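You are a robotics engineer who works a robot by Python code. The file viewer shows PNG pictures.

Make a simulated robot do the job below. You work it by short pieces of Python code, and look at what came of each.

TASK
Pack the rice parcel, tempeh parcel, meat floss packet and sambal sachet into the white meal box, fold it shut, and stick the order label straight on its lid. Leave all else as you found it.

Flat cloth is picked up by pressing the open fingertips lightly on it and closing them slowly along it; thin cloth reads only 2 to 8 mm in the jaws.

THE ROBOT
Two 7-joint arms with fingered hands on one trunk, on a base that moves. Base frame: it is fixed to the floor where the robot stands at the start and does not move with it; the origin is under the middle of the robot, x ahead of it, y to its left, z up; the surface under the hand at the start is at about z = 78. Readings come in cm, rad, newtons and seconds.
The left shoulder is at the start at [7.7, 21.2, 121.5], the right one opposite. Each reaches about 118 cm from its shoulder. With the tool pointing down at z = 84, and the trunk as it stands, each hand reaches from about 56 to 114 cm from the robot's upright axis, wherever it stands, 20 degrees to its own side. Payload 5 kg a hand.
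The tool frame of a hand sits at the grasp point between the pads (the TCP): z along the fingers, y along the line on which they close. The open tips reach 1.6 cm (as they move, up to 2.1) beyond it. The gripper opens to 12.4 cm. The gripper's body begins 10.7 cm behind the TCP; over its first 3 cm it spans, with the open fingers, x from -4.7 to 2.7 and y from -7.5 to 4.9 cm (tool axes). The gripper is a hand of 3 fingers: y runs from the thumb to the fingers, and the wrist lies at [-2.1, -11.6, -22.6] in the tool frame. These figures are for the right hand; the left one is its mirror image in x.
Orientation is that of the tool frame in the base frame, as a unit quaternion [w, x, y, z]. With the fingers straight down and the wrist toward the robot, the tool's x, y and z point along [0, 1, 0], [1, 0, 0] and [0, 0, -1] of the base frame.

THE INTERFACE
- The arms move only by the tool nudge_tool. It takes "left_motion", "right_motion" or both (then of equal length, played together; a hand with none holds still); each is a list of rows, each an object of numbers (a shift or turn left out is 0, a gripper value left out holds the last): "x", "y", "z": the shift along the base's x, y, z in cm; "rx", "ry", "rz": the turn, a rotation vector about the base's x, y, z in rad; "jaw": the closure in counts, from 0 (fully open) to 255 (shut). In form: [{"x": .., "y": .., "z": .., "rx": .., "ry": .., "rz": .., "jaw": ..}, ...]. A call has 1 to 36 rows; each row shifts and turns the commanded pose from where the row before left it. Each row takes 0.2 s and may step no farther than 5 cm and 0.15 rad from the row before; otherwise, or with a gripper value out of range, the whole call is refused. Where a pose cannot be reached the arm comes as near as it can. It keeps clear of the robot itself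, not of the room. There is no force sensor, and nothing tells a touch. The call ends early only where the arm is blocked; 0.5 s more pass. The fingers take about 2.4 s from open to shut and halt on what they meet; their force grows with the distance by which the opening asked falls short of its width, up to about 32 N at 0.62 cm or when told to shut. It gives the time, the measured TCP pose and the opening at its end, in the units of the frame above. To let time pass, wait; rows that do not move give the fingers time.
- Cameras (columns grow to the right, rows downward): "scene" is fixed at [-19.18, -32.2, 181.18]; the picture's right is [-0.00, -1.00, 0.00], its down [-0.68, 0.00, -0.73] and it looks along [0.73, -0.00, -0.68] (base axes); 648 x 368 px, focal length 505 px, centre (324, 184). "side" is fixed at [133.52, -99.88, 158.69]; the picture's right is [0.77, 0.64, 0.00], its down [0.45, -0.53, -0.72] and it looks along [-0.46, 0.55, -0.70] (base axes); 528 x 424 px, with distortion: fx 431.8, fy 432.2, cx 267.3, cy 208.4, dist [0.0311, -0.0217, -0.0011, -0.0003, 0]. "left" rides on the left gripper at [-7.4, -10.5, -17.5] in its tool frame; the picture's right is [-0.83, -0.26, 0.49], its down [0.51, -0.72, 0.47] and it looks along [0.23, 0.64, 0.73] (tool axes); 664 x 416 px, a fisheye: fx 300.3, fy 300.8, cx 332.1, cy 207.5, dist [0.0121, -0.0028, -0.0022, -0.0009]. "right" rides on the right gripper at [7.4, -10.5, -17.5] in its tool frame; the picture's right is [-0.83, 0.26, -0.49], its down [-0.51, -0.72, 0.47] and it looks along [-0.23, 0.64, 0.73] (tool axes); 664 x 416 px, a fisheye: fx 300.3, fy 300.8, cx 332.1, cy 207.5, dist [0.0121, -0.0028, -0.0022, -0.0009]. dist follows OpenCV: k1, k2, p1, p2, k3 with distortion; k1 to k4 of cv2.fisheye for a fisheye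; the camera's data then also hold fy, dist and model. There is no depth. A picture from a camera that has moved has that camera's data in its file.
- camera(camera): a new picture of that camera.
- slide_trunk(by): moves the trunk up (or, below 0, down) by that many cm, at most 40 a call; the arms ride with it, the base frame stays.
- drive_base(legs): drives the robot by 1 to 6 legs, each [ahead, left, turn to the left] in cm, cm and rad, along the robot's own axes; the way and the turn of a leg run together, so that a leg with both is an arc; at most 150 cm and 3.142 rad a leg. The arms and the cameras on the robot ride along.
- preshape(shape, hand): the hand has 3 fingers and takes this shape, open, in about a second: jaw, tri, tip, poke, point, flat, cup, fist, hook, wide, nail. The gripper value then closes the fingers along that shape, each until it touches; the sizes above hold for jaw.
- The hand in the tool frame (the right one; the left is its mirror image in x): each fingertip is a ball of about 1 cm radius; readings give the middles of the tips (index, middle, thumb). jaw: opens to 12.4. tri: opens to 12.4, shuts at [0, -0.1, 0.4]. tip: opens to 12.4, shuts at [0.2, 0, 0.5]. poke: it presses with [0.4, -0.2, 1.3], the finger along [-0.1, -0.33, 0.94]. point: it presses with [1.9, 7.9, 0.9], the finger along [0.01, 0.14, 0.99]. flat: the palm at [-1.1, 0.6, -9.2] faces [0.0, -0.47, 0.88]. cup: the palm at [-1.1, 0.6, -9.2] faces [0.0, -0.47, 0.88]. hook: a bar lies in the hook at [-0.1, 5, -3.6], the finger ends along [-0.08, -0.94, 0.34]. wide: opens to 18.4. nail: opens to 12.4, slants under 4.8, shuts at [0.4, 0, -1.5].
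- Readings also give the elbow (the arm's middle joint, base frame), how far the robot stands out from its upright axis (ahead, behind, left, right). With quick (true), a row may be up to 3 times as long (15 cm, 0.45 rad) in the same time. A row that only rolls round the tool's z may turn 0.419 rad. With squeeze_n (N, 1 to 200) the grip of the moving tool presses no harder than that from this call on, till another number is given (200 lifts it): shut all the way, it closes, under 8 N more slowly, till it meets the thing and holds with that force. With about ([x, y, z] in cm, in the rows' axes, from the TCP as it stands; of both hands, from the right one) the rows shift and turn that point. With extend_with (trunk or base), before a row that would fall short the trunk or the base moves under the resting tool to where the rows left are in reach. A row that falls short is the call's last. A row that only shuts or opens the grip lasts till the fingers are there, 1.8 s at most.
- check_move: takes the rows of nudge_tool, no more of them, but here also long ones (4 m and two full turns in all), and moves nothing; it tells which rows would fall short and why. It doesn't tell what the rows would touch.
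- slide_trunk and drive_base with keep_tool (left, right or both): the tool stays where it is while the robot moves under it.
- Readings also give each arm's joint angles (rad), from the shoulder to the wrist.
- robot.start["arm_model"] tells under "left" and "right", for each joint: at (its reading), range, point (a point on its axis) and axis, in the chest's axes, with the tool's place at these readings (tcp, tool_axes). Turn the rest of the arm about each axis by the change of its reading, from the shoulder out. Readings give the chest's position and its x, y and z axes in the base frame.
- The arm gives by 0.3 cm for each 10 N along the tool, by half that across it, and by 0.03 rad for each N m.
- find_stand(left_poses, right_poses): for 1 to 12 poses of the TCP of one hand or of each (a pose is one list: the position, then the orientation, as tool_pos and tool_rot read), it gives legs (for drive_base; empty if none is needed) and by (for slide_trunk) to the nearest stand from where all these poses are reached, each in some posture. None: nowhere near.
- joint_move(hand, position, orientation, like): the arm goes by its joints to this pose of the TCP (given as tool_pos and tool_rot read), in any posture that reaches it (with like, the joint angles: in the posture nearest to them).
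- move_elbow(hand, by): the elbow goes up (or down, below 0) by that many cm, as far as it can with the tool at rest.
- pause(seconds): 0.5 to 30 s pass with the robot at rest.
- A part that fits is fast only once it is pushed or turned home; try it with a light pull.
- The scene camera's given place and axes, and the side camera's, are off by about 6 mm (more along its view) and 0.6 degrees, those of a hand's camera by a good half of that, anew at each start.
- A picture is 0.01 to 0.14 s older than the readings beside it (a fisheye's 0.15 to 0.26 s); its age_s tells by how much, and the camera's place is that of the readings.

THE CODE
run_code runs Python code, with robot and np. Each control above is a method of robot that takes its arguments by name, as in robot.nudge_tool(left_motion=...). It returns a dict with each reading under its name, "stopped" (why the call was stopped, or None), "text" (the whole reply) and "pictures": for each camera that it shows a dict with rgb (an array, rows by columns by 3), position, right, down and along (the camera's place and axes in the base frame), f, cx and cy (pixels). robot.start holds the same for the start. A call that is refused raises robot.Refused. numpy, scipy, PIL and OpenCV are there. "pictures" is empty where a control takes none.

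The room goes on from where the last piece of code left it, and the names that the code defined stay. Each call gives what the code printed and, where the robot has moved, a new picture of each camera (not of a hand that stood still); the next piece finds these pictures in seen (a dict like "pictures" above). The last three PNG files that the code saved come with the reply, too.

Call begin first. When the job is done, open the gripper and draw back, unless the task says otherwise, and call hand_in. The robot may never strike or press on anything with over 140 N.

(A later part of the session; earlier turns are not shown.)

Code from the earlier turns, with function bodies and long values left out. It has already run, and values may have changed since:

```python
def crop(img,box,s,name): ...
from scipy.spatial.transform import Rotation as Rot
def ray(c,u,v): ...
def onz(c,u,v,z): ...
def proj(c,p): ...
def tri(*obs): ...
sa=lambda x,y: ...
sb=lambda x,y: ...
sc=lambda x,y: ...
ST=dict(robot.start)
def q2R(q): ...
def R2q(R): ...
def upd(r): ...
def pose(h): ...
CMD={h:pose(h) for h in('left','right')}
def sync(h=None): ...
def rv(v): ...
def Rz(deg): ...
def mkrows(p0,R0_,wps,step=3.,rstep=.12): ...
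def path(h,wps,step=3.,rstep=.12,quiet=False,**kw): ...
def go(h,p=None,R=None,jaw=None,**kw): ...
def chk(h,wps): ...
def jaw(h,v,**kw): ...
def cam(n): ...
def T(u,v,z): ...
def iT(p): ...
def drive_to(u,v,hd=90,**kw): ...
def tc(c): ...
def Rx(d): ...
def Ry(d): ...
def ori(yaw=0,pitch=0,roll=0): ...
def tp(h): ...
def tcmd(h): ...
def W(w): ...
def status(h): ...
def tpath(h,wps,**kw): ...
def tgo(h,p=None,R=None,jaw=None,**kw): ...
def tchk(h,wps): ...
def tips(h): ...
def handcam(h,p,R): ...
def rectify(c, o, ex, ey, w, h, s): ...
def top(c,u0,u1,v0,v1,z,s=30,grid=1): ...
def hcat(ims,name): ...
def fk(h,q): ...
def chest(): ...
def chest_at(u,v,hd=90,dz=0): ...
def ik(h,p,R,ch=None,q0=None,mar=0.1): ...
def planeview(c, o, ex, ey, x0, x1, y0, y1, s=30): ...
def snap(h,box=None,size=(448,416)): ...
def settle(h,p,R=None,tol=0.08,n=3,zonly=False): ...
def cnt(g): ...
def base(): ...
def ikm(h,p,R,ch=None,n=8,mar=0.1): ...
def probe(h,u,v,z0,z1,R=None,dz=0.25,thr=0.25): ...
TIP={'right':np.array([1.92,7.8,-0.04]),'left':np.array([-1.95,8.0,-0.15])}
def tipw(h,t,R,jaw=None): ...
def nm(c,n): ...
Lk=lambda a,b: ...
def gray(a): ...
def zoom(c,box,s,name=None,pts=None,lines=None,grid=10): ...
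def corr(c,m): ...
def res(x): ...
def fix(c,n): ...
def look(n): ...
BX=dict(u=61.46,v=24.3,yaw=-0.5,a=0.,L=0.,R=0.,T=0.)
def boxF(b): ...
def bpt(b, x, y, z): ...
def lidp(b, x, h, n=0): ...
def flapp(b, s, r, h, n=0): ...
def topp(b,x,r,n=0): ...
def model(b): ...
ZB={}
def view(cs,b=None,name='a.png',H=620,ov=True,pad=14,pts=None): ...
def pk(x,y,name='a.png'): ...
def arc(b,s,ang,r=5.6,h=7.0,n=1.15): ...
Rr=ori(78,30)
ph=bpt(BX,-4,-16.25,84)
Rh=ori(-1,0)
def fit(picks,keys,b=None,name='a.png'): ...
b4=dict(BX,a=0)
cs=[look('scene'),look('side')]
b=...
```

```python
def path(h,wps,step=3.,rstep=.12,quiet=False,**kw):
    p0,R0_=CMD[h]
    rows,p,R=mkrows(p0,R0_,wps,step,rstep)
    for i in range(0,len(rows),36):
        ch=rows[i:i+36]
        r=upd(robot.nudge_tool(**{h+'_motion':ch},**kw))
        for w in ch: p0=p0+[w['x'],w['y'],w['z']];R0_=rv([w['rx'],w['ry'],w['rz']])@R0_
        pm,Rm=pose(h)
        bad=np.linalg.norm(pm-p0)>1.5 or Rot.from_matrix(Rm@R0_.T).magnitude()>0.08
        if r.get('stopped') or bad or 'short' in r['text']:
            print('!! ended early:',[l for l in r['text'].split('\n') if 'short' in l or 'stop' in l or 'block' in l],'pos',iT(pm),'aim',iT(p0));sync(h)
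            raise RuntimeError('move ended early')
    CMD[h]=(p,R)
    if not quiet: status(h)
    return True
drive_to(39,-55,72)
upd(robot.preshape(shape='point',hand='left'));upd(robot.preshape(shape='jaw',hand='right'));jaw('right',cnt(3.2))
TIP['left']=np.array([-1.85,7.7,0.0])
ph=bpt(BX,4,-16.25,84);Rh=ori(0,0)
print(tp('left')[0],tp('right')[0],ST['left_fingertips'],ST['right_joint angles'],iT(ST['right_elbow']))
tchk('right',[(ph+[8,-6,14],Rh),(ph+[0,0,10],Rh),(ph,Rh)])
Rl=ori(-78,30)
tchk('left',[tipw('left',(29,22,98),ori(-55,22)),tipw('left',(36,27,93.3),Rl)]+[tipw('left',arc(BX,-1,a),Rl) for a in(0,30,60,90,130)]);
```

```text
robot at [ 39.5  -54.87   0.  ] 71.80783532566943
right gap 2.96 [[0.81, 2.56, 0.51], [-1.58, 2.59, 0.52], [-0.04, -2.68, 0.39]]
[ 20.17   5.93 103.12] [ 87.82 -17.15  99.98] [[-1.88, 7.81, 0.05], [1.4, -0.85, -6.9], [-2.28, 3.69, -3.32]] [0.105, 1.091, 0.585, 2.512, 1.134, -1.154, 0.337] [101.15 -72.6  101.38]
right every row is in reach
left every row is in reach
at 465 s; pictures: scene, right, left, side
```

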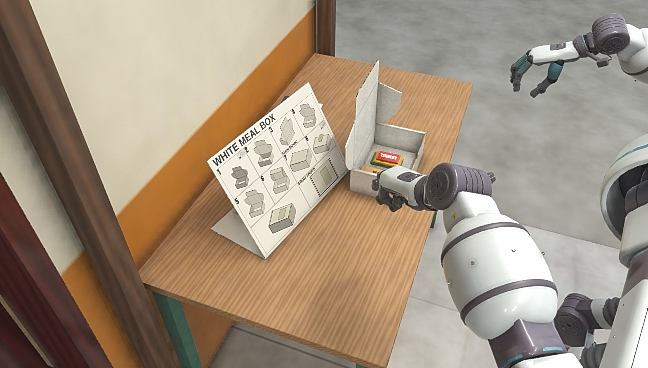

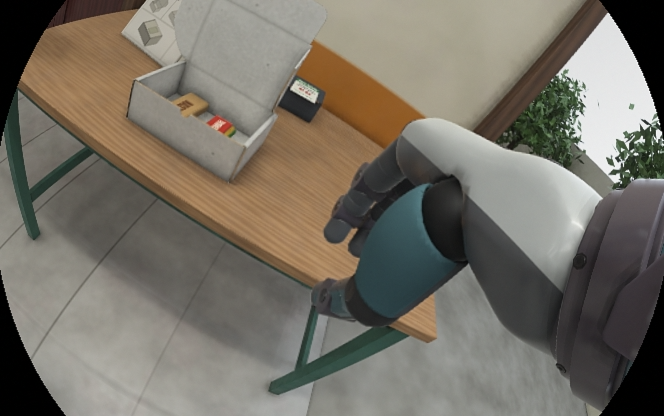

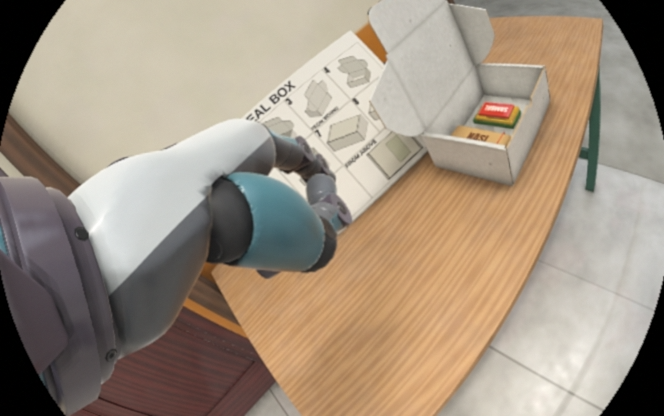

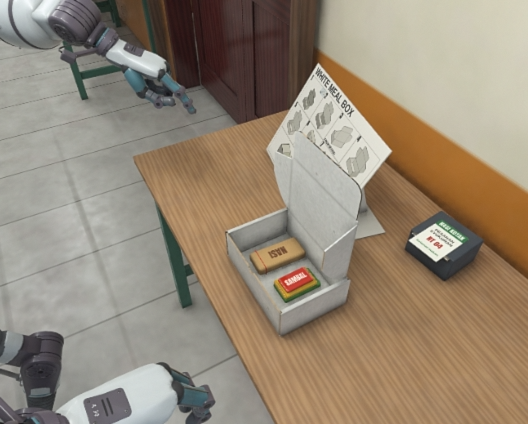

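```python
view([look('scene'),look('side'),look('left')],name='b.png')
tpath('right',[(ph+[8,-6,14],Rh),(ph+[0,0,8],Rh),(ph+[0,0,4.5],Rh)],step=2.5)
tpath('left',[tipw('left',(29,22,98),ori(-55,22)),tipw('left',(36,26.5,93.3),Rl)],step=2.5)
for h in('left','right'): print(ST[h+'_joint angles'],iT(ST[h+'_elbow']))
view([look('right'),look('left')],pts=np.r_[tips('left'),tips('right')])
```

```text
right pos [65.76  8.21 88.57] err [-0.04  0.01  0.07] rerr [-0.003, -0.005, 0.003] gap 2.96 t 469.6
left pos [29.4  26.9  89.61] err [ 0.31 -0.02  0.16] rerr [-0.005, 0.008, 0.004] gap 11.89 t 472.5
[-1.152, 1.885, 1.314, 1.607, 2.868, -0.632, -1.595] [-15.26 -10.17 118.9 ]
[1.281, 0.609, -0.84, 2.096, 0.623, -1.548, 0.71] [ 94.9  -33.63  93.38]
at 472 s; pictures: scene, right, left, side, b.png, a.png
```

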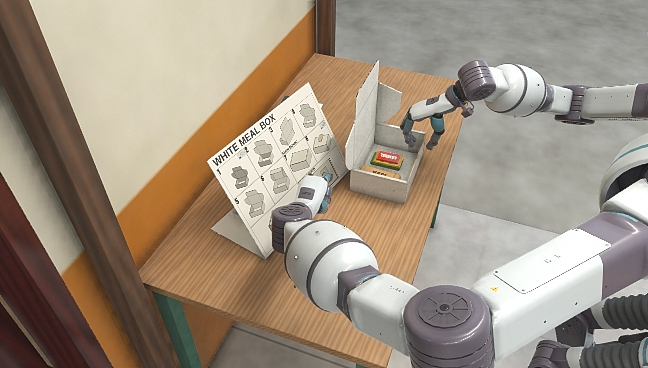

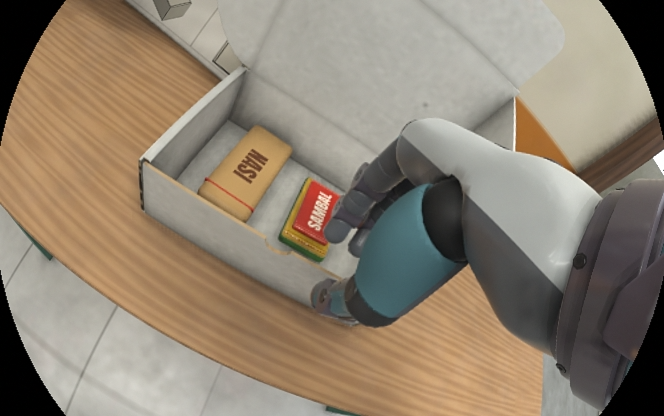

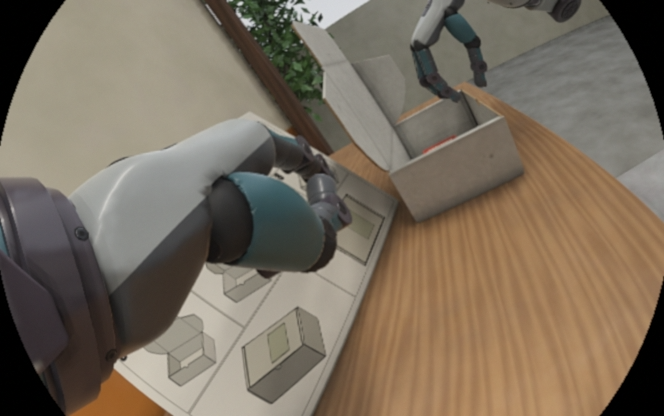

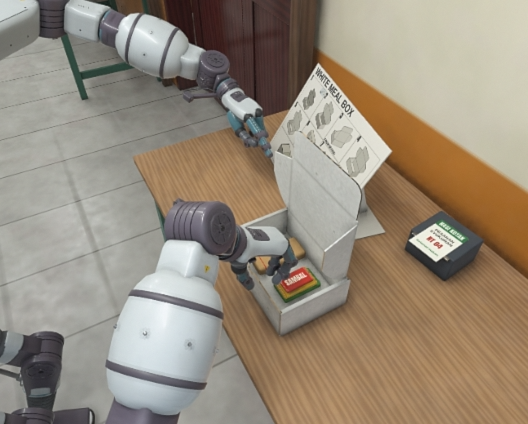

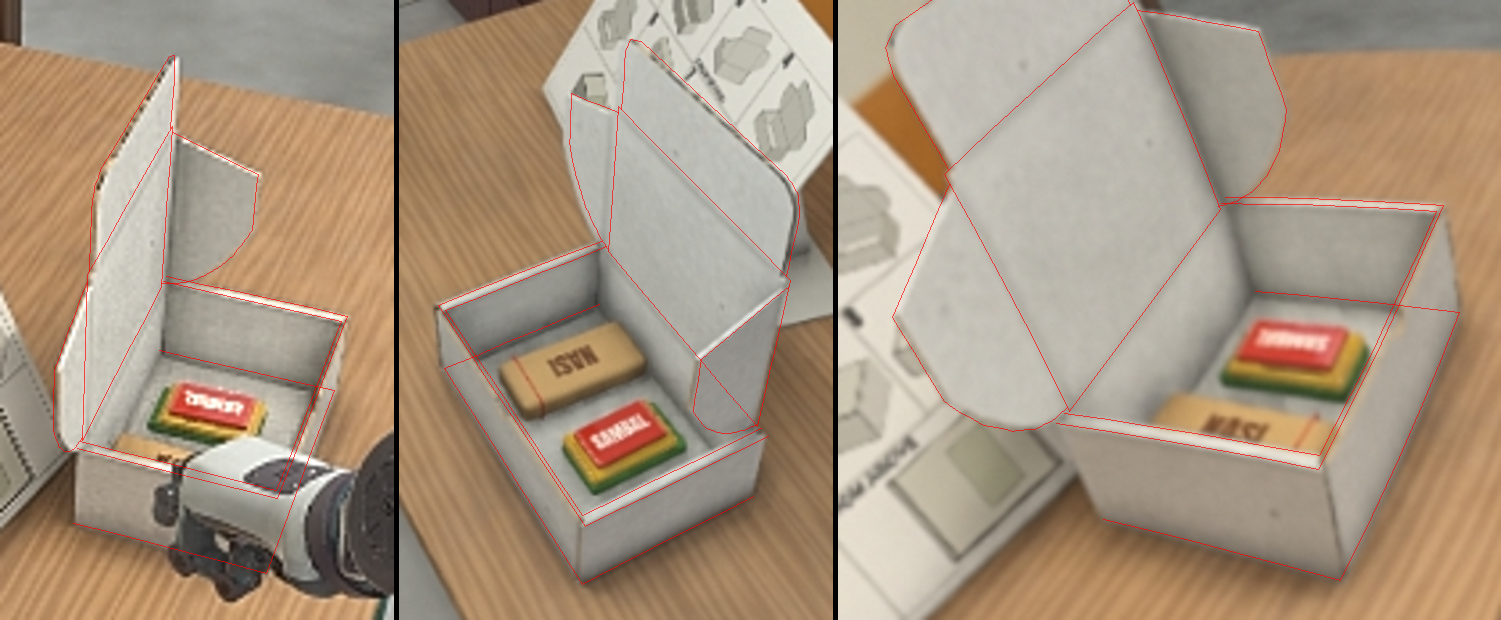

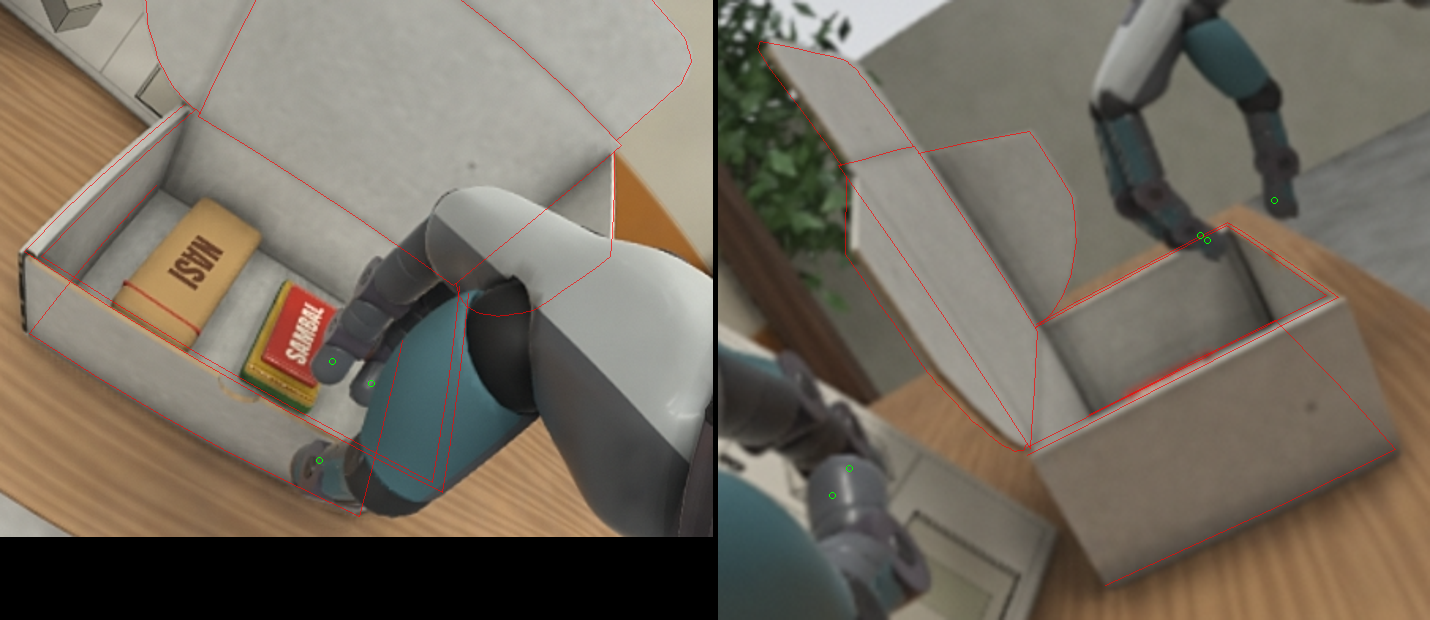

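```python
r=upd(robot.move_elbow(hand='left',by=-15));print(ST['left_joint angles'],iT(ST['left_elbow']));sync('left')
tgo('right',ph+[0,-0.05,0],Rh,step=1.5)
jaw('right',cnt(1.0),squeeze_n=22);jaw('right',255,squeeze_n=22);upd(robot.pause(seconds=0.7));print(ST['right_fingertips'],ST['right_finger_gap'])
z=tp('right')[0][2]
tgo('right',(ph[0],ph[1]-0.05,z-0.5),Rh,step=0.25)
tchk('left',[tipw('left',arc(BX,-1,a),Rl) for a in(-12,0,30,60,90,130)]);
view([look('right'),look('left')],pts=np.r_[tips('left'),tips('right')])
```

```text
[-1.15, 1.885, 1.312, 1.606, 2.862, -0.632, -1.599] [-15.26 -10.17 118.9 ]
right pos [65.87  8.11 84.  ] err [ 0.07 -0.04  0.  ] rerr [-0.003, -0.005, 0.003] gap 2.96 t 474.2
right gap 0.82 [[0.88, 1.38, 0.43], [-1.57, 1.62, 0.54], [-0.08, -1.63, 0.41]]
right gap 0.0 [[0.88, 0.82, 0.44], [-1.62, 0.92, 0.49], [-0.03, -0.99, 0.31]]
[[0.94, 0.79, 0.54], [-1.46, 0.78, 0.56], [-0.03, -0.99, 0.31]] 0.0
right pos [65.86  8.29 83.89] err [0.06 0.14 0.44] rerr [0.002, -0.002, 0.001] gap 0.0 t 477.7
left every row is in reach
at 478 s; pictures: scene, right, side, a.png
```

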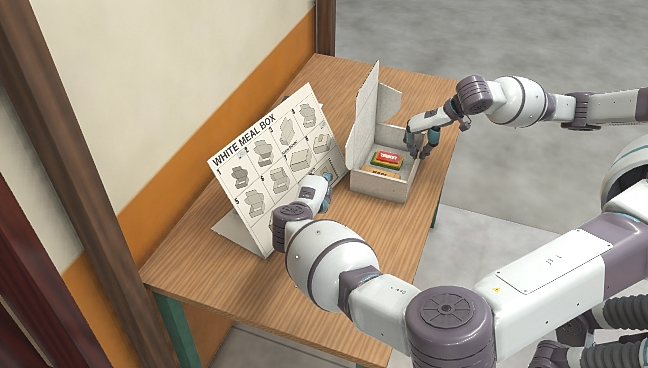

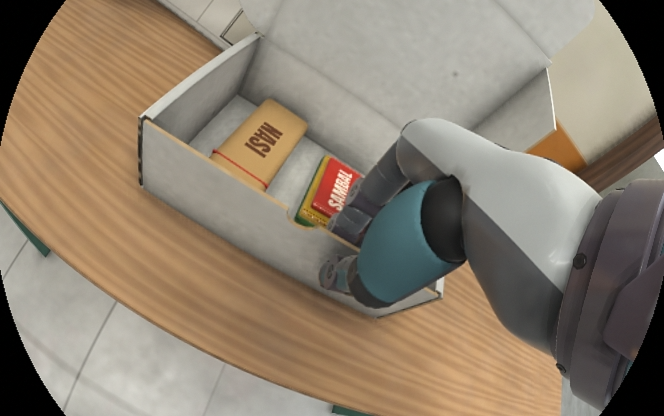

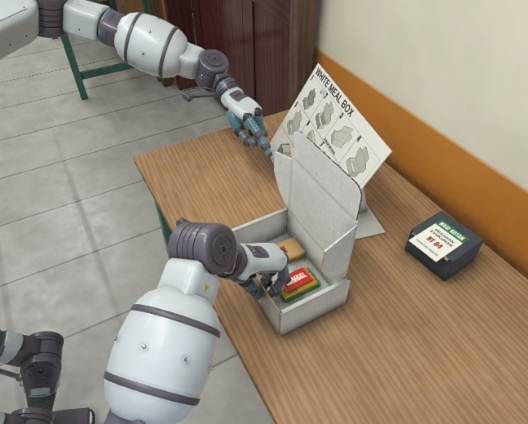

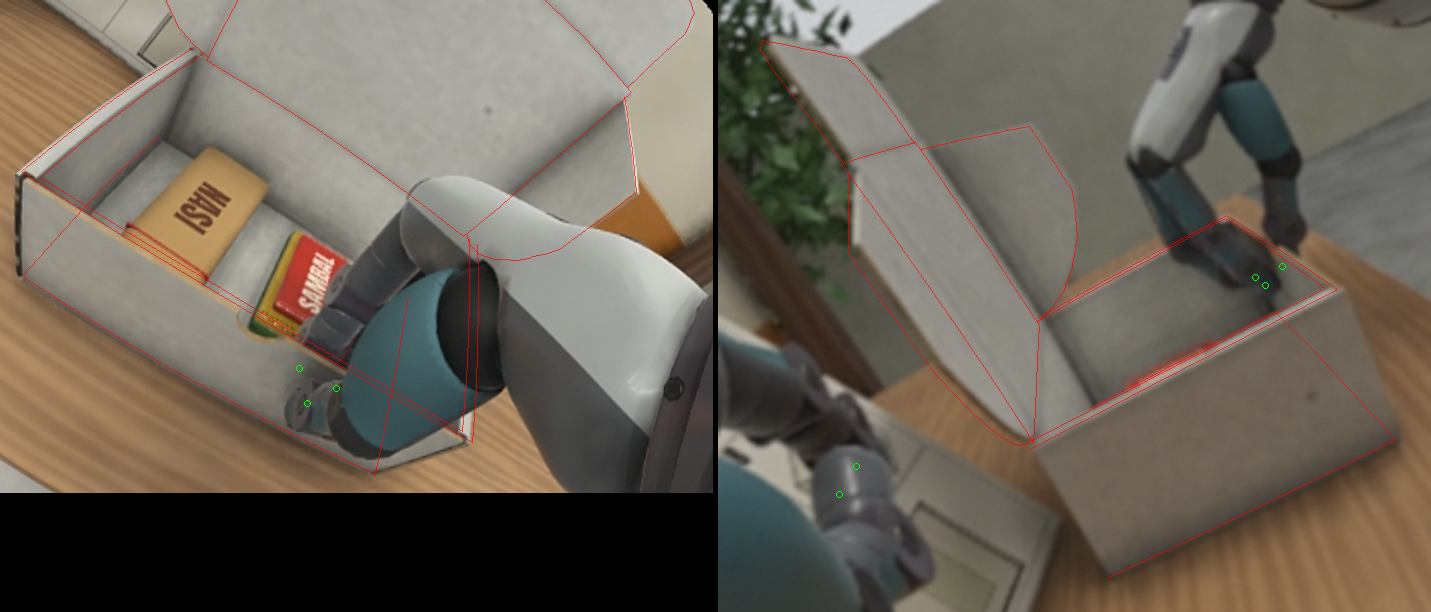

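```python
BX.update(yaw=-0.2,v=24.35,u=61.75,a=0)
tpath('left',[tipw('left',arc(BX,-1,-12),Rl)],step=2)
print(tips('left'))
tpath('left',[tipw('left',arc(dict(BX,a=min(8,a/4)),-1,a),Rl) for a in (0,7,14,21,28,36,45,55,65,75,85,92)],step=1)
status('right');print(tips('left'),ST['left_joint angles'])
view([look('scene'),look('side'),look('right')],dict(BX,a=6,L=92))
```

```text
left pos [38.3  27.06 89.65] err [-0.12 -0.06  0.25] rerr [-0.002, -0.002, -0.003] gap 11.89 t 479.5
[[45.32 26.62 93.53]
 [33.9  27.59 95.19]
 [40.26 25.16 94.38]]
left pos [42.6  18.1  88.42] err [-0.06 -0.16 -0.13] rerr [-0.002, -0.014, -0.002] gap 0.0 t 482.6
right pos [65.85  8.24 83.88] err [0.05 0.09 0.43] rerr [0.0, -0.002, 0.001] gap 0.0 t 482.6
[[49.57 17.51 92.43]
 [38.14 18.62 93.91]
 [44.51 16.19 93.17]] [-1.168, 1.958, 1.281, 1.878, 2.817, -0.295, -1.52]
at 483 s; pictures: scene, left, side, a.png
```

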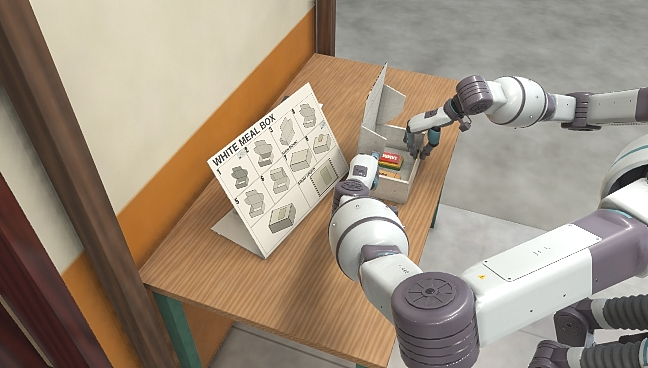

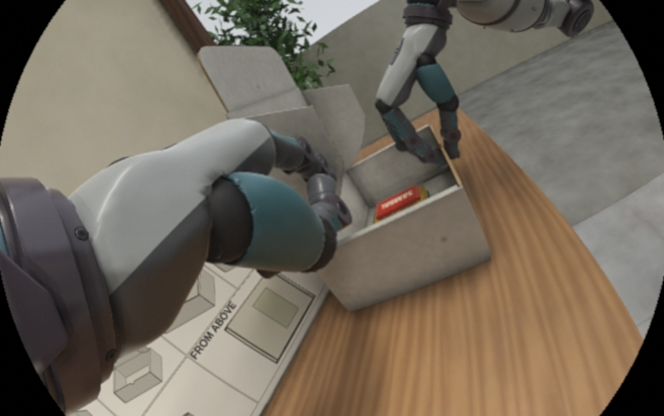

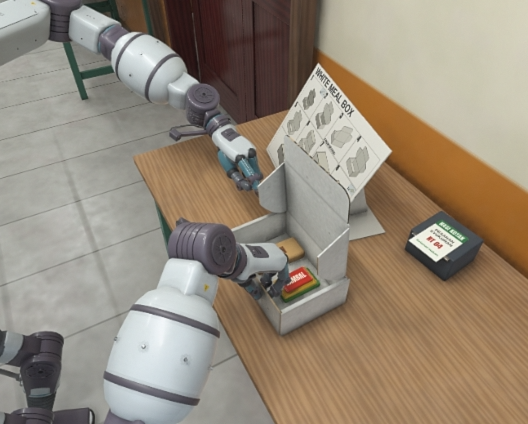

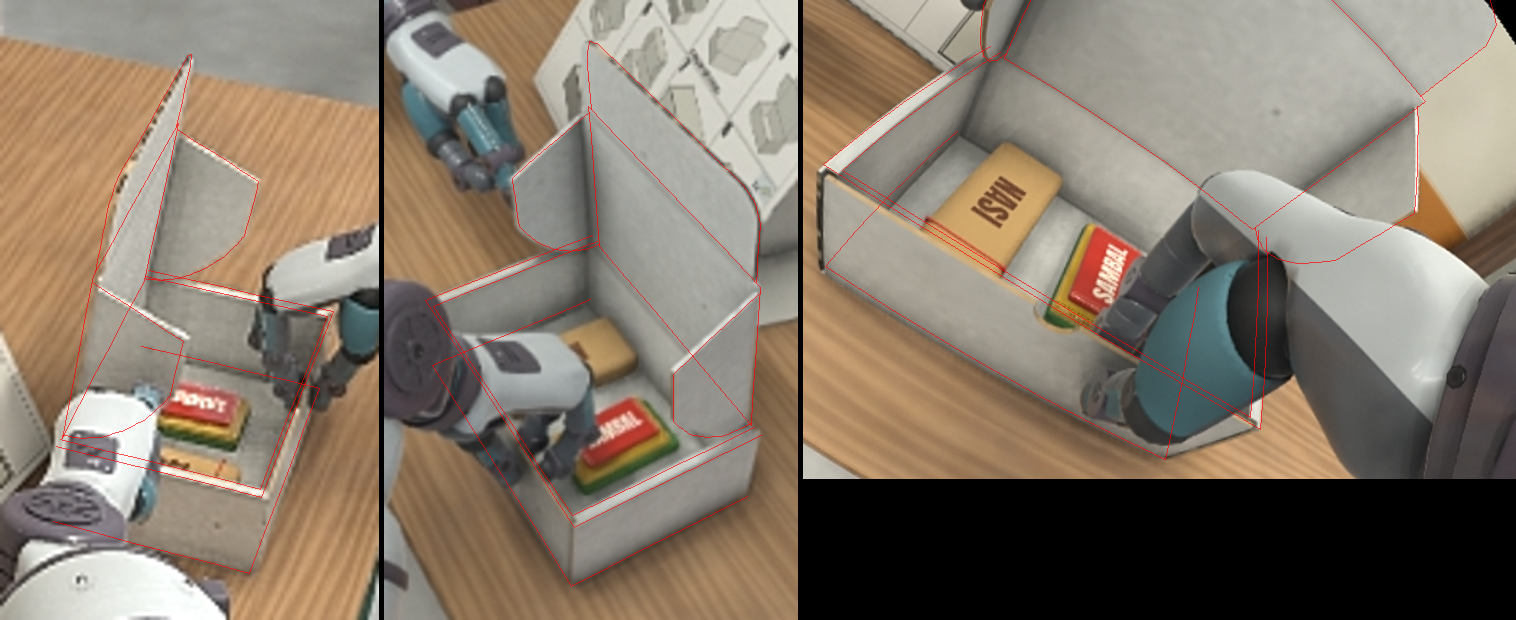

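```python
w=[tipw('left',arc(dict(BX,a=al),-1,a,r=5.8),Rl) for a,al in ((100,5),(110,4),(120,2),(129,0.5))]
tchk('left',w)
tpath('left',w,step=1)
print(tips('left'))
cs=[look('scene'),look('side')]
tpath('left',[tipw('left',arc(dict(BX,a=1),-1,a,r=5.8),Rl) for a in (115,100,85,70,55)]+[tipw('left',(40,20,93.5),Rl)],step=1.2)
view(cs,dict(BX,a=0,L=129),name='c.png')
view([look('scene'),look('side'),look('left')],dict(BX,a=0,L=85))
```

```text
left every row is in reach
left pos [46.18 19.43 89.19] err [-0.2  -0.08 -0.16] rerr [-0.001, -0.017, -0.003] gap 0.0 t 484.7
[[53.03 18.96 93.14]
 [41.71 19.95 94.66]
 [48.07 17.51 93.94]]
left pos [32.97 20.27 89.48] err [-0.12 -0.15 -0.17] rerr [-0.002, -0.014, -0.002] gap 11.91 t 488.4
at 488 s; pictures: scene, left, side, c.png, a.png
```

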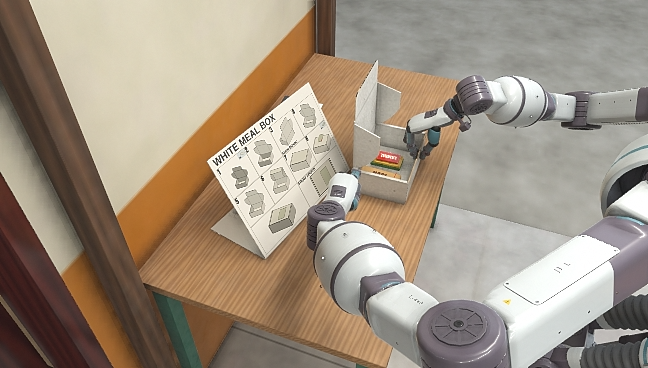

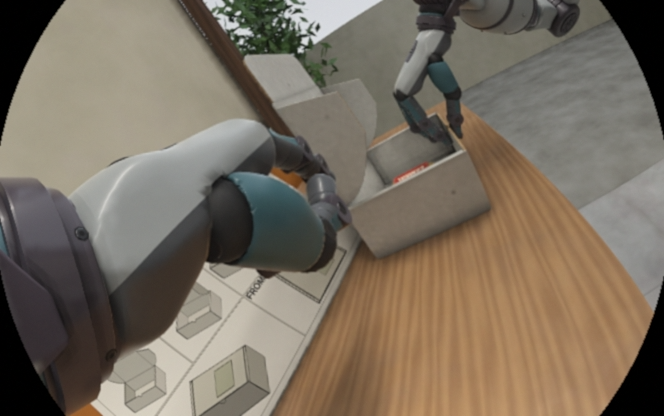

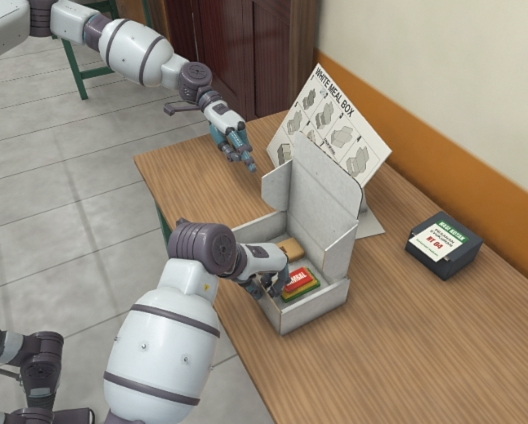

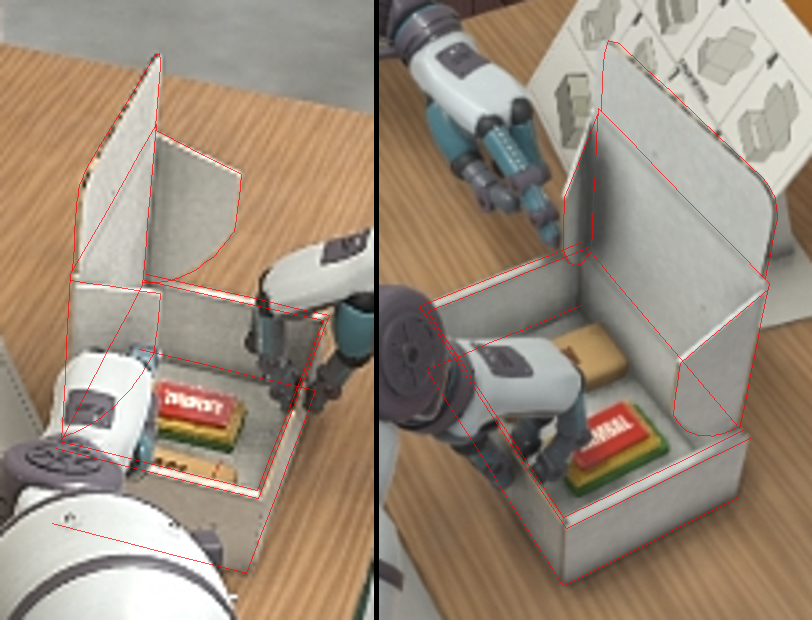

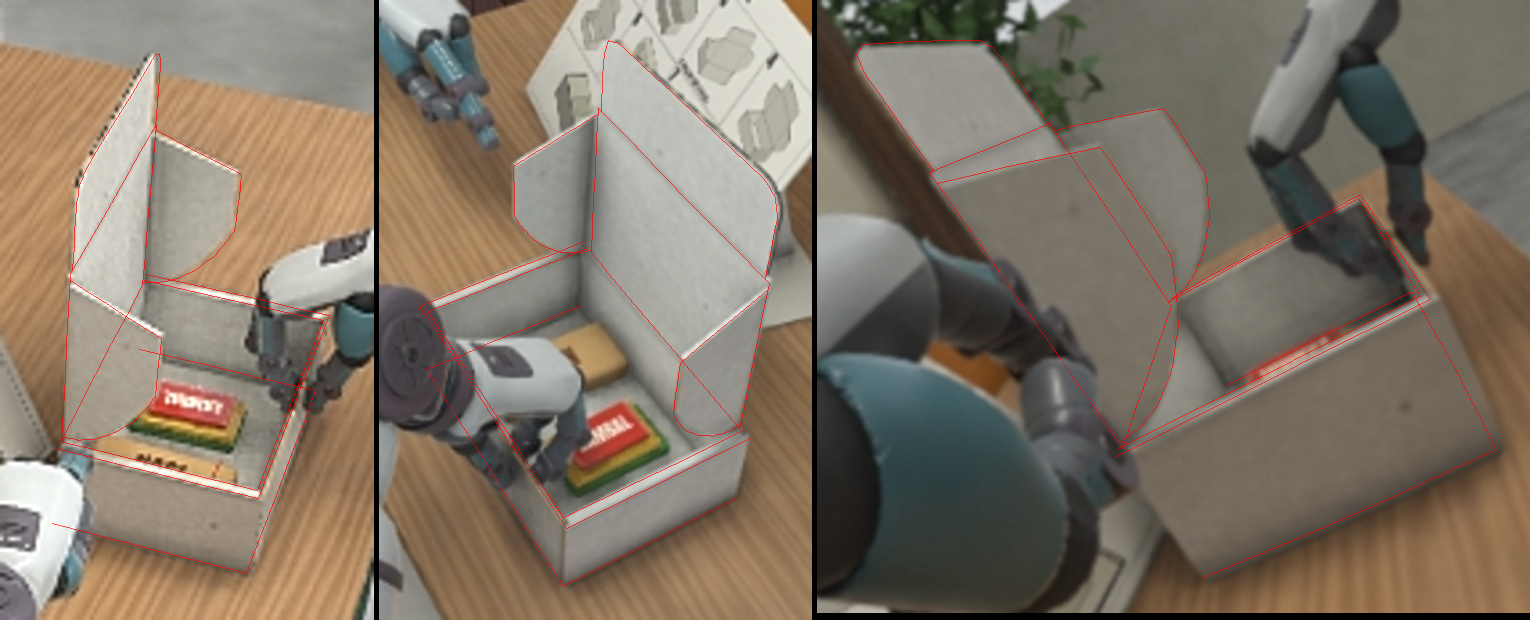

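```python
BX.update(L=85.5,a=-0.5)
tpath('left',[tipw('left',(33,14,97),ori(-60,22)),((22,4,100),ori(-45,15))])
p=tp('right')[0]
tgo('right',(ph[0],ph[1]-0.05,p[2]+0.05),Rh,step=0.25)
tgo('right',tcmd('right')[0]+[0,-2.5,0],Rh,step=0.4)
jaw('right',cnt(3.4))
tpath('right',[(tcmd('right')[0]+[0,0,7],Rh),((66,3,102),Rh)],step=2)
BX['v']-=2.5
def pinchT(b,a,Tt,psi,x=1.5,r=5.3):
    R=ori(b['yaw'],psi);return (topp(dict(b,a=a,T=Tt),x,r)-R@[0,0,0.4],R,None)
SCH=[(0,0,12),(3,5,24),(5,13,35),(6,24,44),(6,36,50),(6,50,56),(6,65,62),(6,80,69),(6,95,76)]
w=[pinchT(BX,*s) for s in SCH]
tchk('right',[((66,6,114),ori(0,12)),(w[0][0]+[0,0,6],w[0][1])]+w)
view([look('scene'),look('side'),look('right')])
```

```text
left pos [22.03  4.08 99.67] err [ 0.03  0.08 -0.33] rerr [0.007, -0.012, -0.005] gap 11.91 t 490.6
right pos [65.95  8.18 83.84] err [ 0.15  0.03 -0.01] rerr [-0.001, -0.004, 0.001] gap 0.0 t 491.2
right pos [65.69  5.69 83.91] err [-0.11  0.04  0.06] rerr [-0.002, -0.002, -0.001] gap 0.0 t 493.0
right gap 3.47 [[0.81, 2.73, 0.48], [-1.58, 2.71, 0.58], [-0.15, -2.82, 0.22]]
right pos [ 65.92   3.15 102.29] err [-0.08  0.15  0.29] rerr [-0.002, -0.002, 0.001] gap 3.52 t 497.0
right every row is in reach
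at 497 s; pictures: scene, right, left, side, a.png
```

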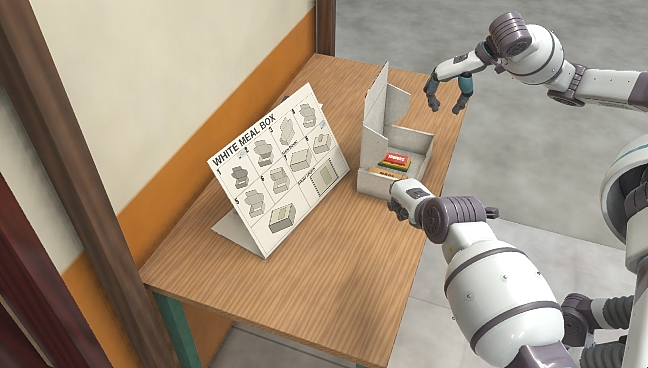

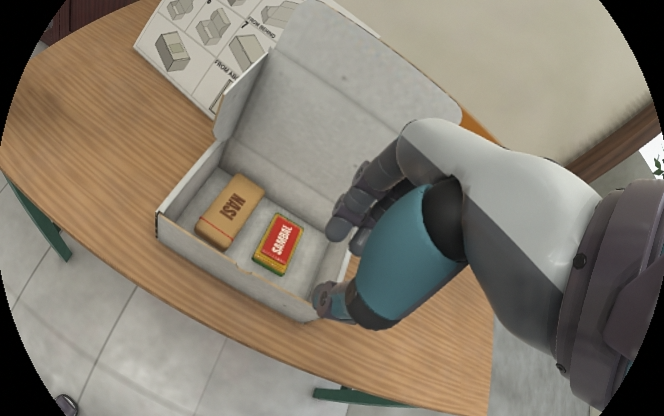

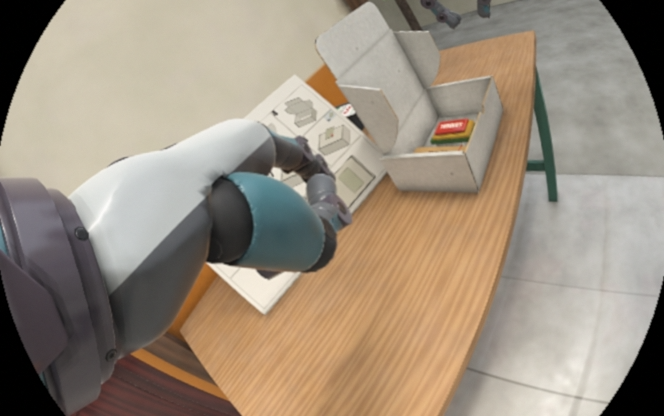

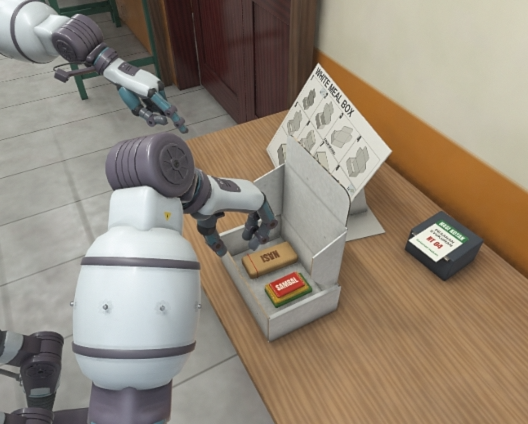

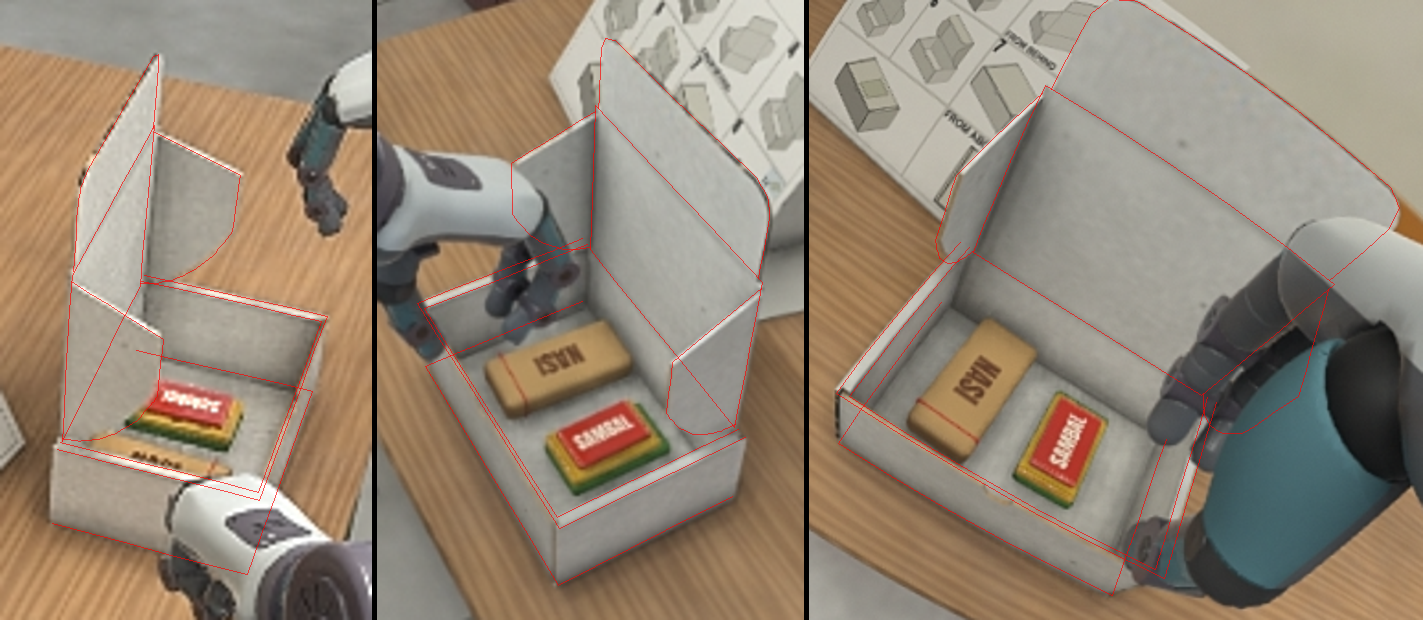

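```python
BX.update(u=61.65,v=21.9)
w=[pinchT(BX,*s) for s in SCH]
tpath('right',[((66,6,114),ori(0,12)),(w[0][0]+[0,0,6],w[0][1]),w[0]],step=2)
print(ST['right_joint angles'],iT(ST['right_elbow']),tips('right'))
jaw('right',cnt(1.0),squeeze_n=14);jaw('right',255,squeeze_n=14);upd(robot.pause(seconds=0.6));print(ST['right_fingertips'])
view([look('scene'),look('side'),look('left')],name='b.png',pts=tips('right'))
tpath('right',w[1:5],step=0.5,rstep=.06)
print(ST['right_fingertips'])
view([look('scene'),look('side'),look('left')],dict(BX,a=6,T=36),pts=tips('right'))
```

```text
right pos [ 63.11  22.04 108.19] err [-0.04  0.23 -0.  ] rerr [0.001, -0.001, -0.005] gap 3.52 t 501.3
[1.6, 0.405, -0.799, 1.864, 0.627, -1.562, 0.66] [ 90.37 -20.56 102.65] [[ 62.33  24.82 108.29]
 [ 64.72  24.8  108.19]
 [ 63.24  19.33 107.39]]
right gap 1.21 [[0.82, 1.06, 0.21], [-1.56, 1.16, 0.3], [0.09, -0.97, 0.06]]
right gap 0.81 [[0.85, 0.99, 0.46], [-1.61, 1.04, 0.31], [0.1, -0.92, 0.24]]
[[0.85, 0.99, 0.46], [-1.43, 1.01, 0.42], [0.1, -0.92, 0.24]]
right pos [ 63.02  16.27 107.32] err [-0.12 -0.07  0.71] rerr [0.001, -0.001, -0.004] gap 0.54 t 507.7
[[0.85, 1.06, 0.5], [-1.55, 1.12, 0.46], [0.09, -0.83, 0.21]]
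at 508 s; pictures: scene, right, side, b.png, a.png
```

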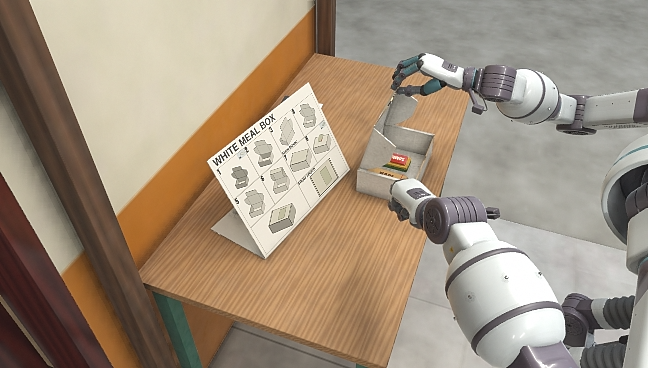

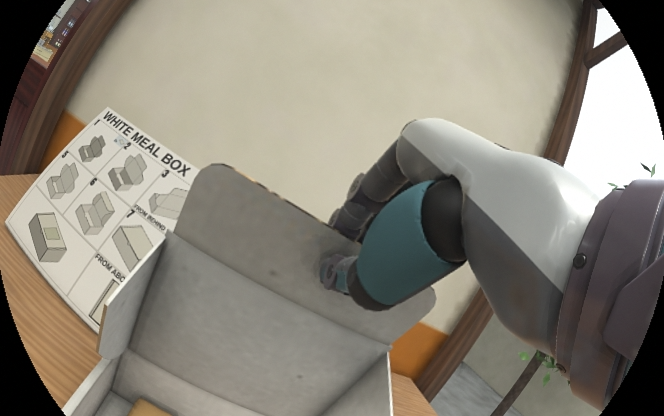

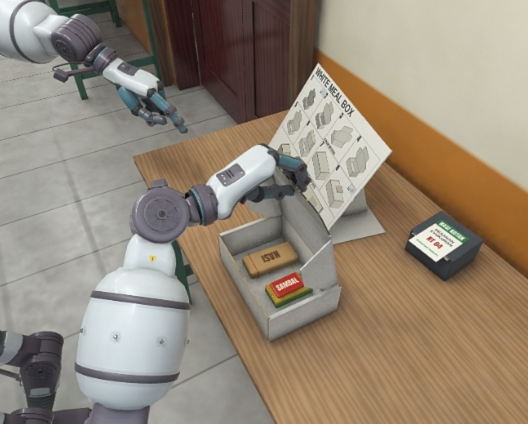

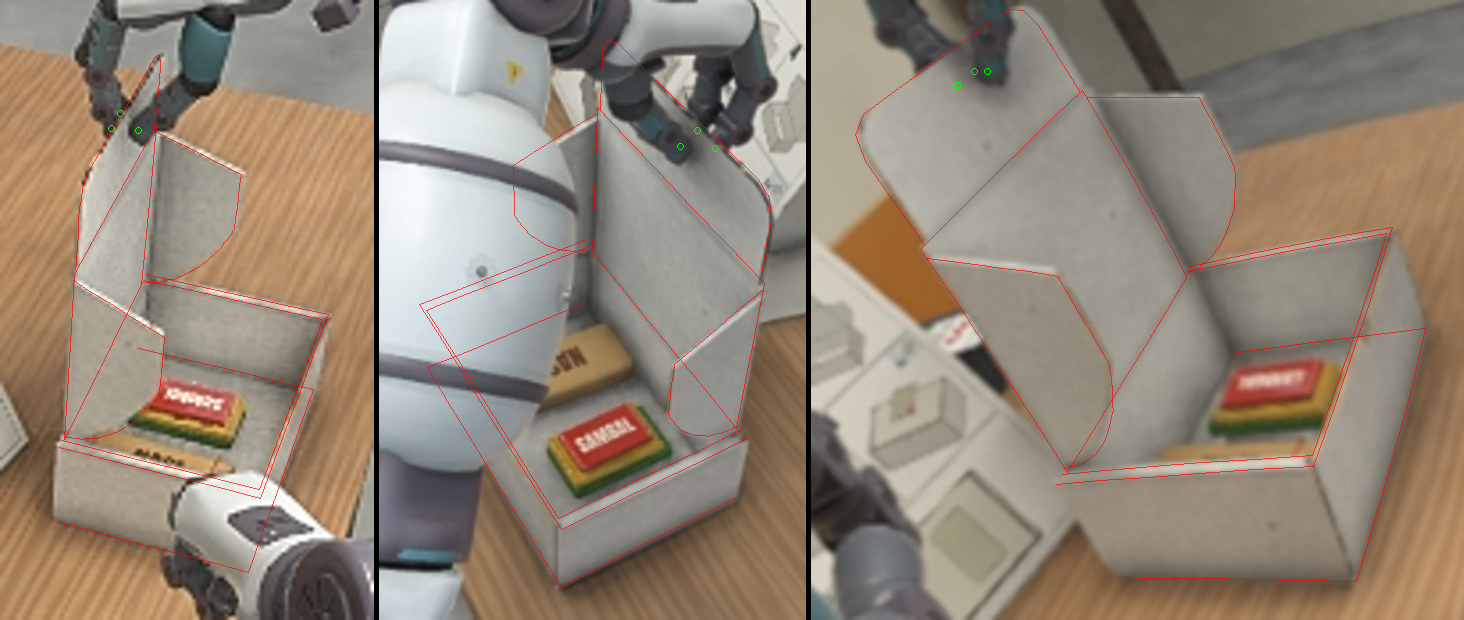

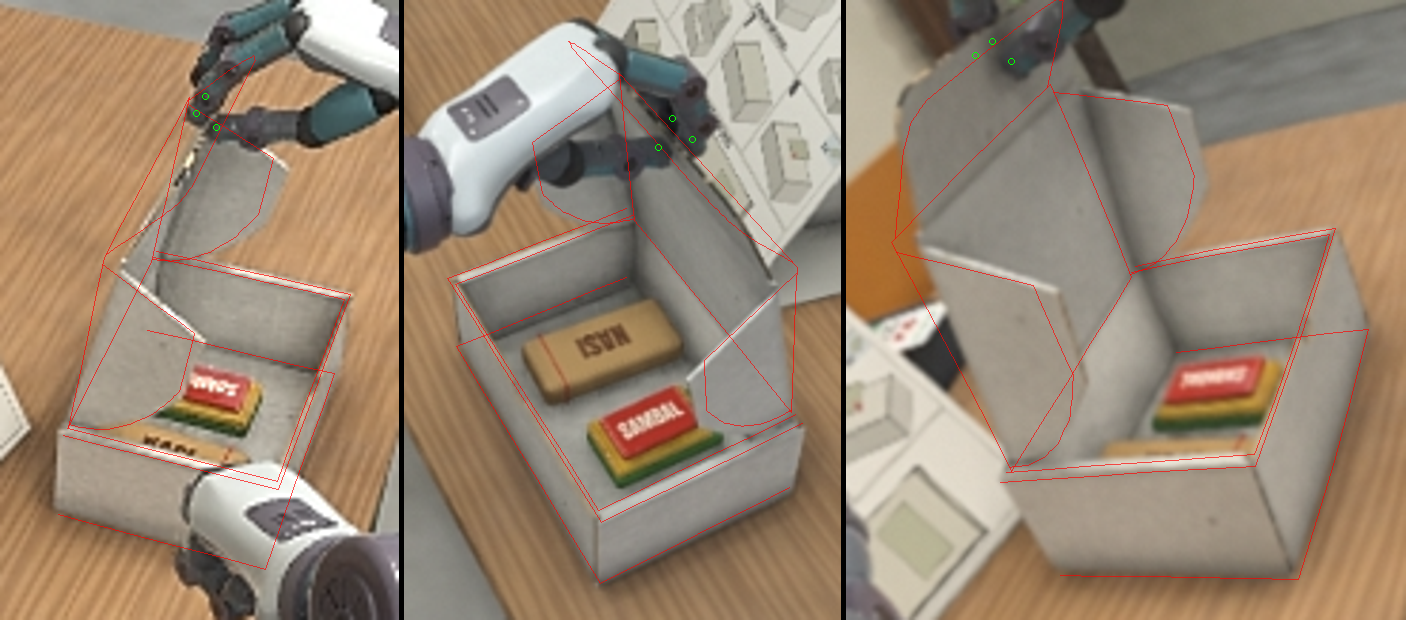

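```python
cs=[z[2] for z in ZB['a.png']]
b=fit([('tipL',205,340),('lidL',120,258),('tipR',289,168),('tipR',688,382),('lidR',776,285),('tipL',1057,289),('lidL',919,240),('tipR',1190,112),('topL',897,108),('A',1255,467),('B',1336,229),('B',599,520),('botR',599,580)],['u','v','yaw','a','T'],dict(BX,a=13,T=10))
view([cs[0],cs[2],look('right')],b,pts=tips('right'))
```

```text
{'u': 62.0, 'v': 21.91, 'yaw': -1.14, 'a': 11.37, 'L': 85.5, 'R': 84.7, 'T': 13.27} res [ 0.2  1.2  0.9  1.1 -0.1  0.4 -0.  -1.   0.5 -0.9  0.1  2.  -1.6 -1.   0.2 -0.3  0.  -0.4 -1.3 -0.6  0.5 -0.5  0.4  1.4 -0.4  1.1]
at 508 s; pictures: a.png
```

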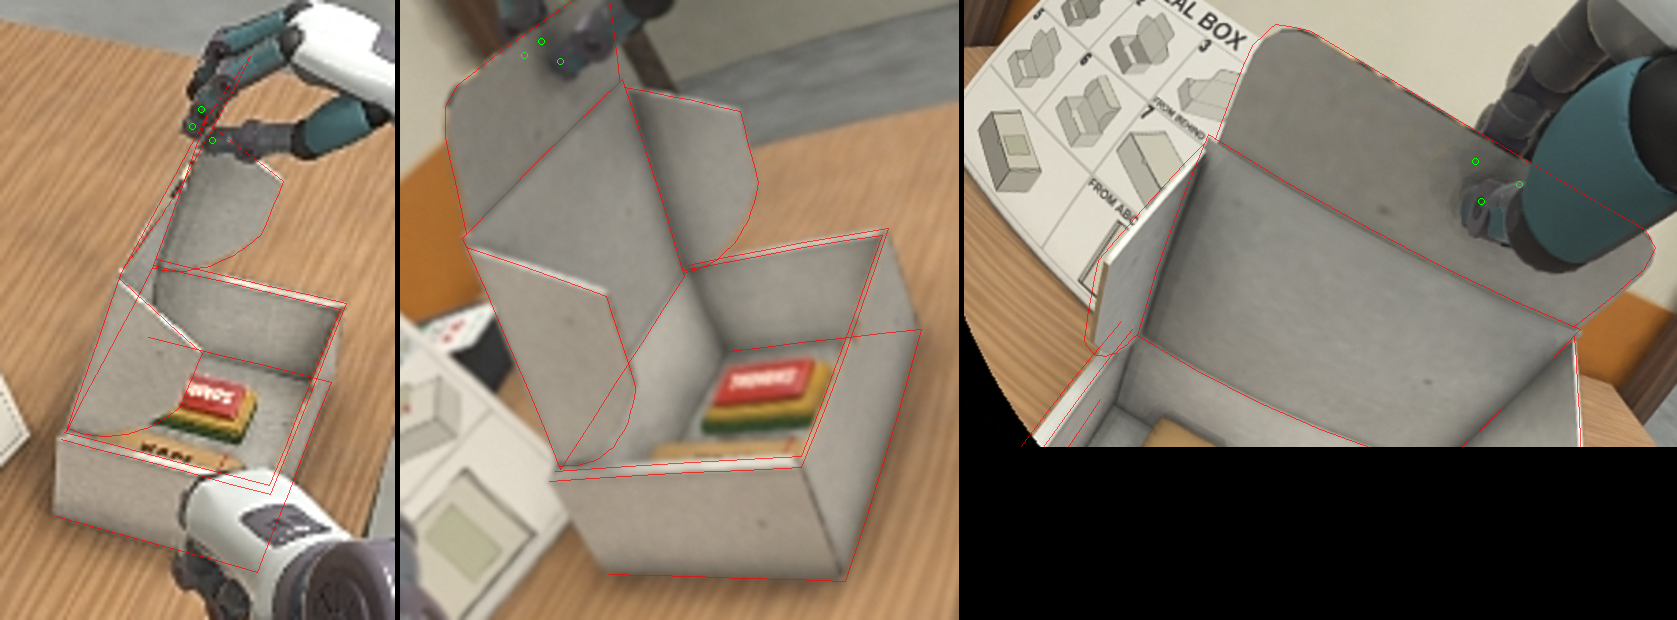

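```python
BX.update(u=61.85,v=21.9,yaw=-0.8)
def pinchT(b,a,Tt,psi,x=1.3,r=5.3):
    R=ori(-0.2,psi);return (topp(dict(b,a=a,T=Tt),x,r)-R@[0,0,0.4],R,None)
w=[pinchT(BX,*s) for s in [(6,36,56),(6,38,62),(6,44,66)]]
tchk('right',w)
for q in w:
    tpath('right',[q],step=0.4,rstep=.04,squeeze_n=24);print(ST['right_fingertips'])
view([look('scene'),look('left'),look('right')],dict(BX,a=6,T=44),pts=tips('right'))
```

```text
right every row is in reach
right pos [ 62.99  16.11 107.09] err [-0.08 -0.2   0.52] rerr [-0.006, -0.004, -0.001] gap 0.55 t 508.8
[[0.71, 1.11, 0.37], [-1.54, 1.03, 0.48], [0.04, -0.71, 0.09]]
right pos [ 63.07  15.99 106.73] err [-0.   -0.16  0.32] rerr [-0.007, 0.001, 0.002] gap 0.53 t 509.7
[[1.02, 1.02, 0.39], [-1.48, 1.12, 0.37], [0.04, -0.71, 0.09]]
right pos [ 62.95  15.54 106.36] err [-0.12 -0.22  0.38] rerr [-0.004, 0.004, -0.001] gap 0.53 t 510.6
[[1.02, 1.02, 0.39], [-1.48, 1.12, 0.37], [0.09, -0.85, 0.13]]
at 511 s; pictures: scene, right, side, a.png
```

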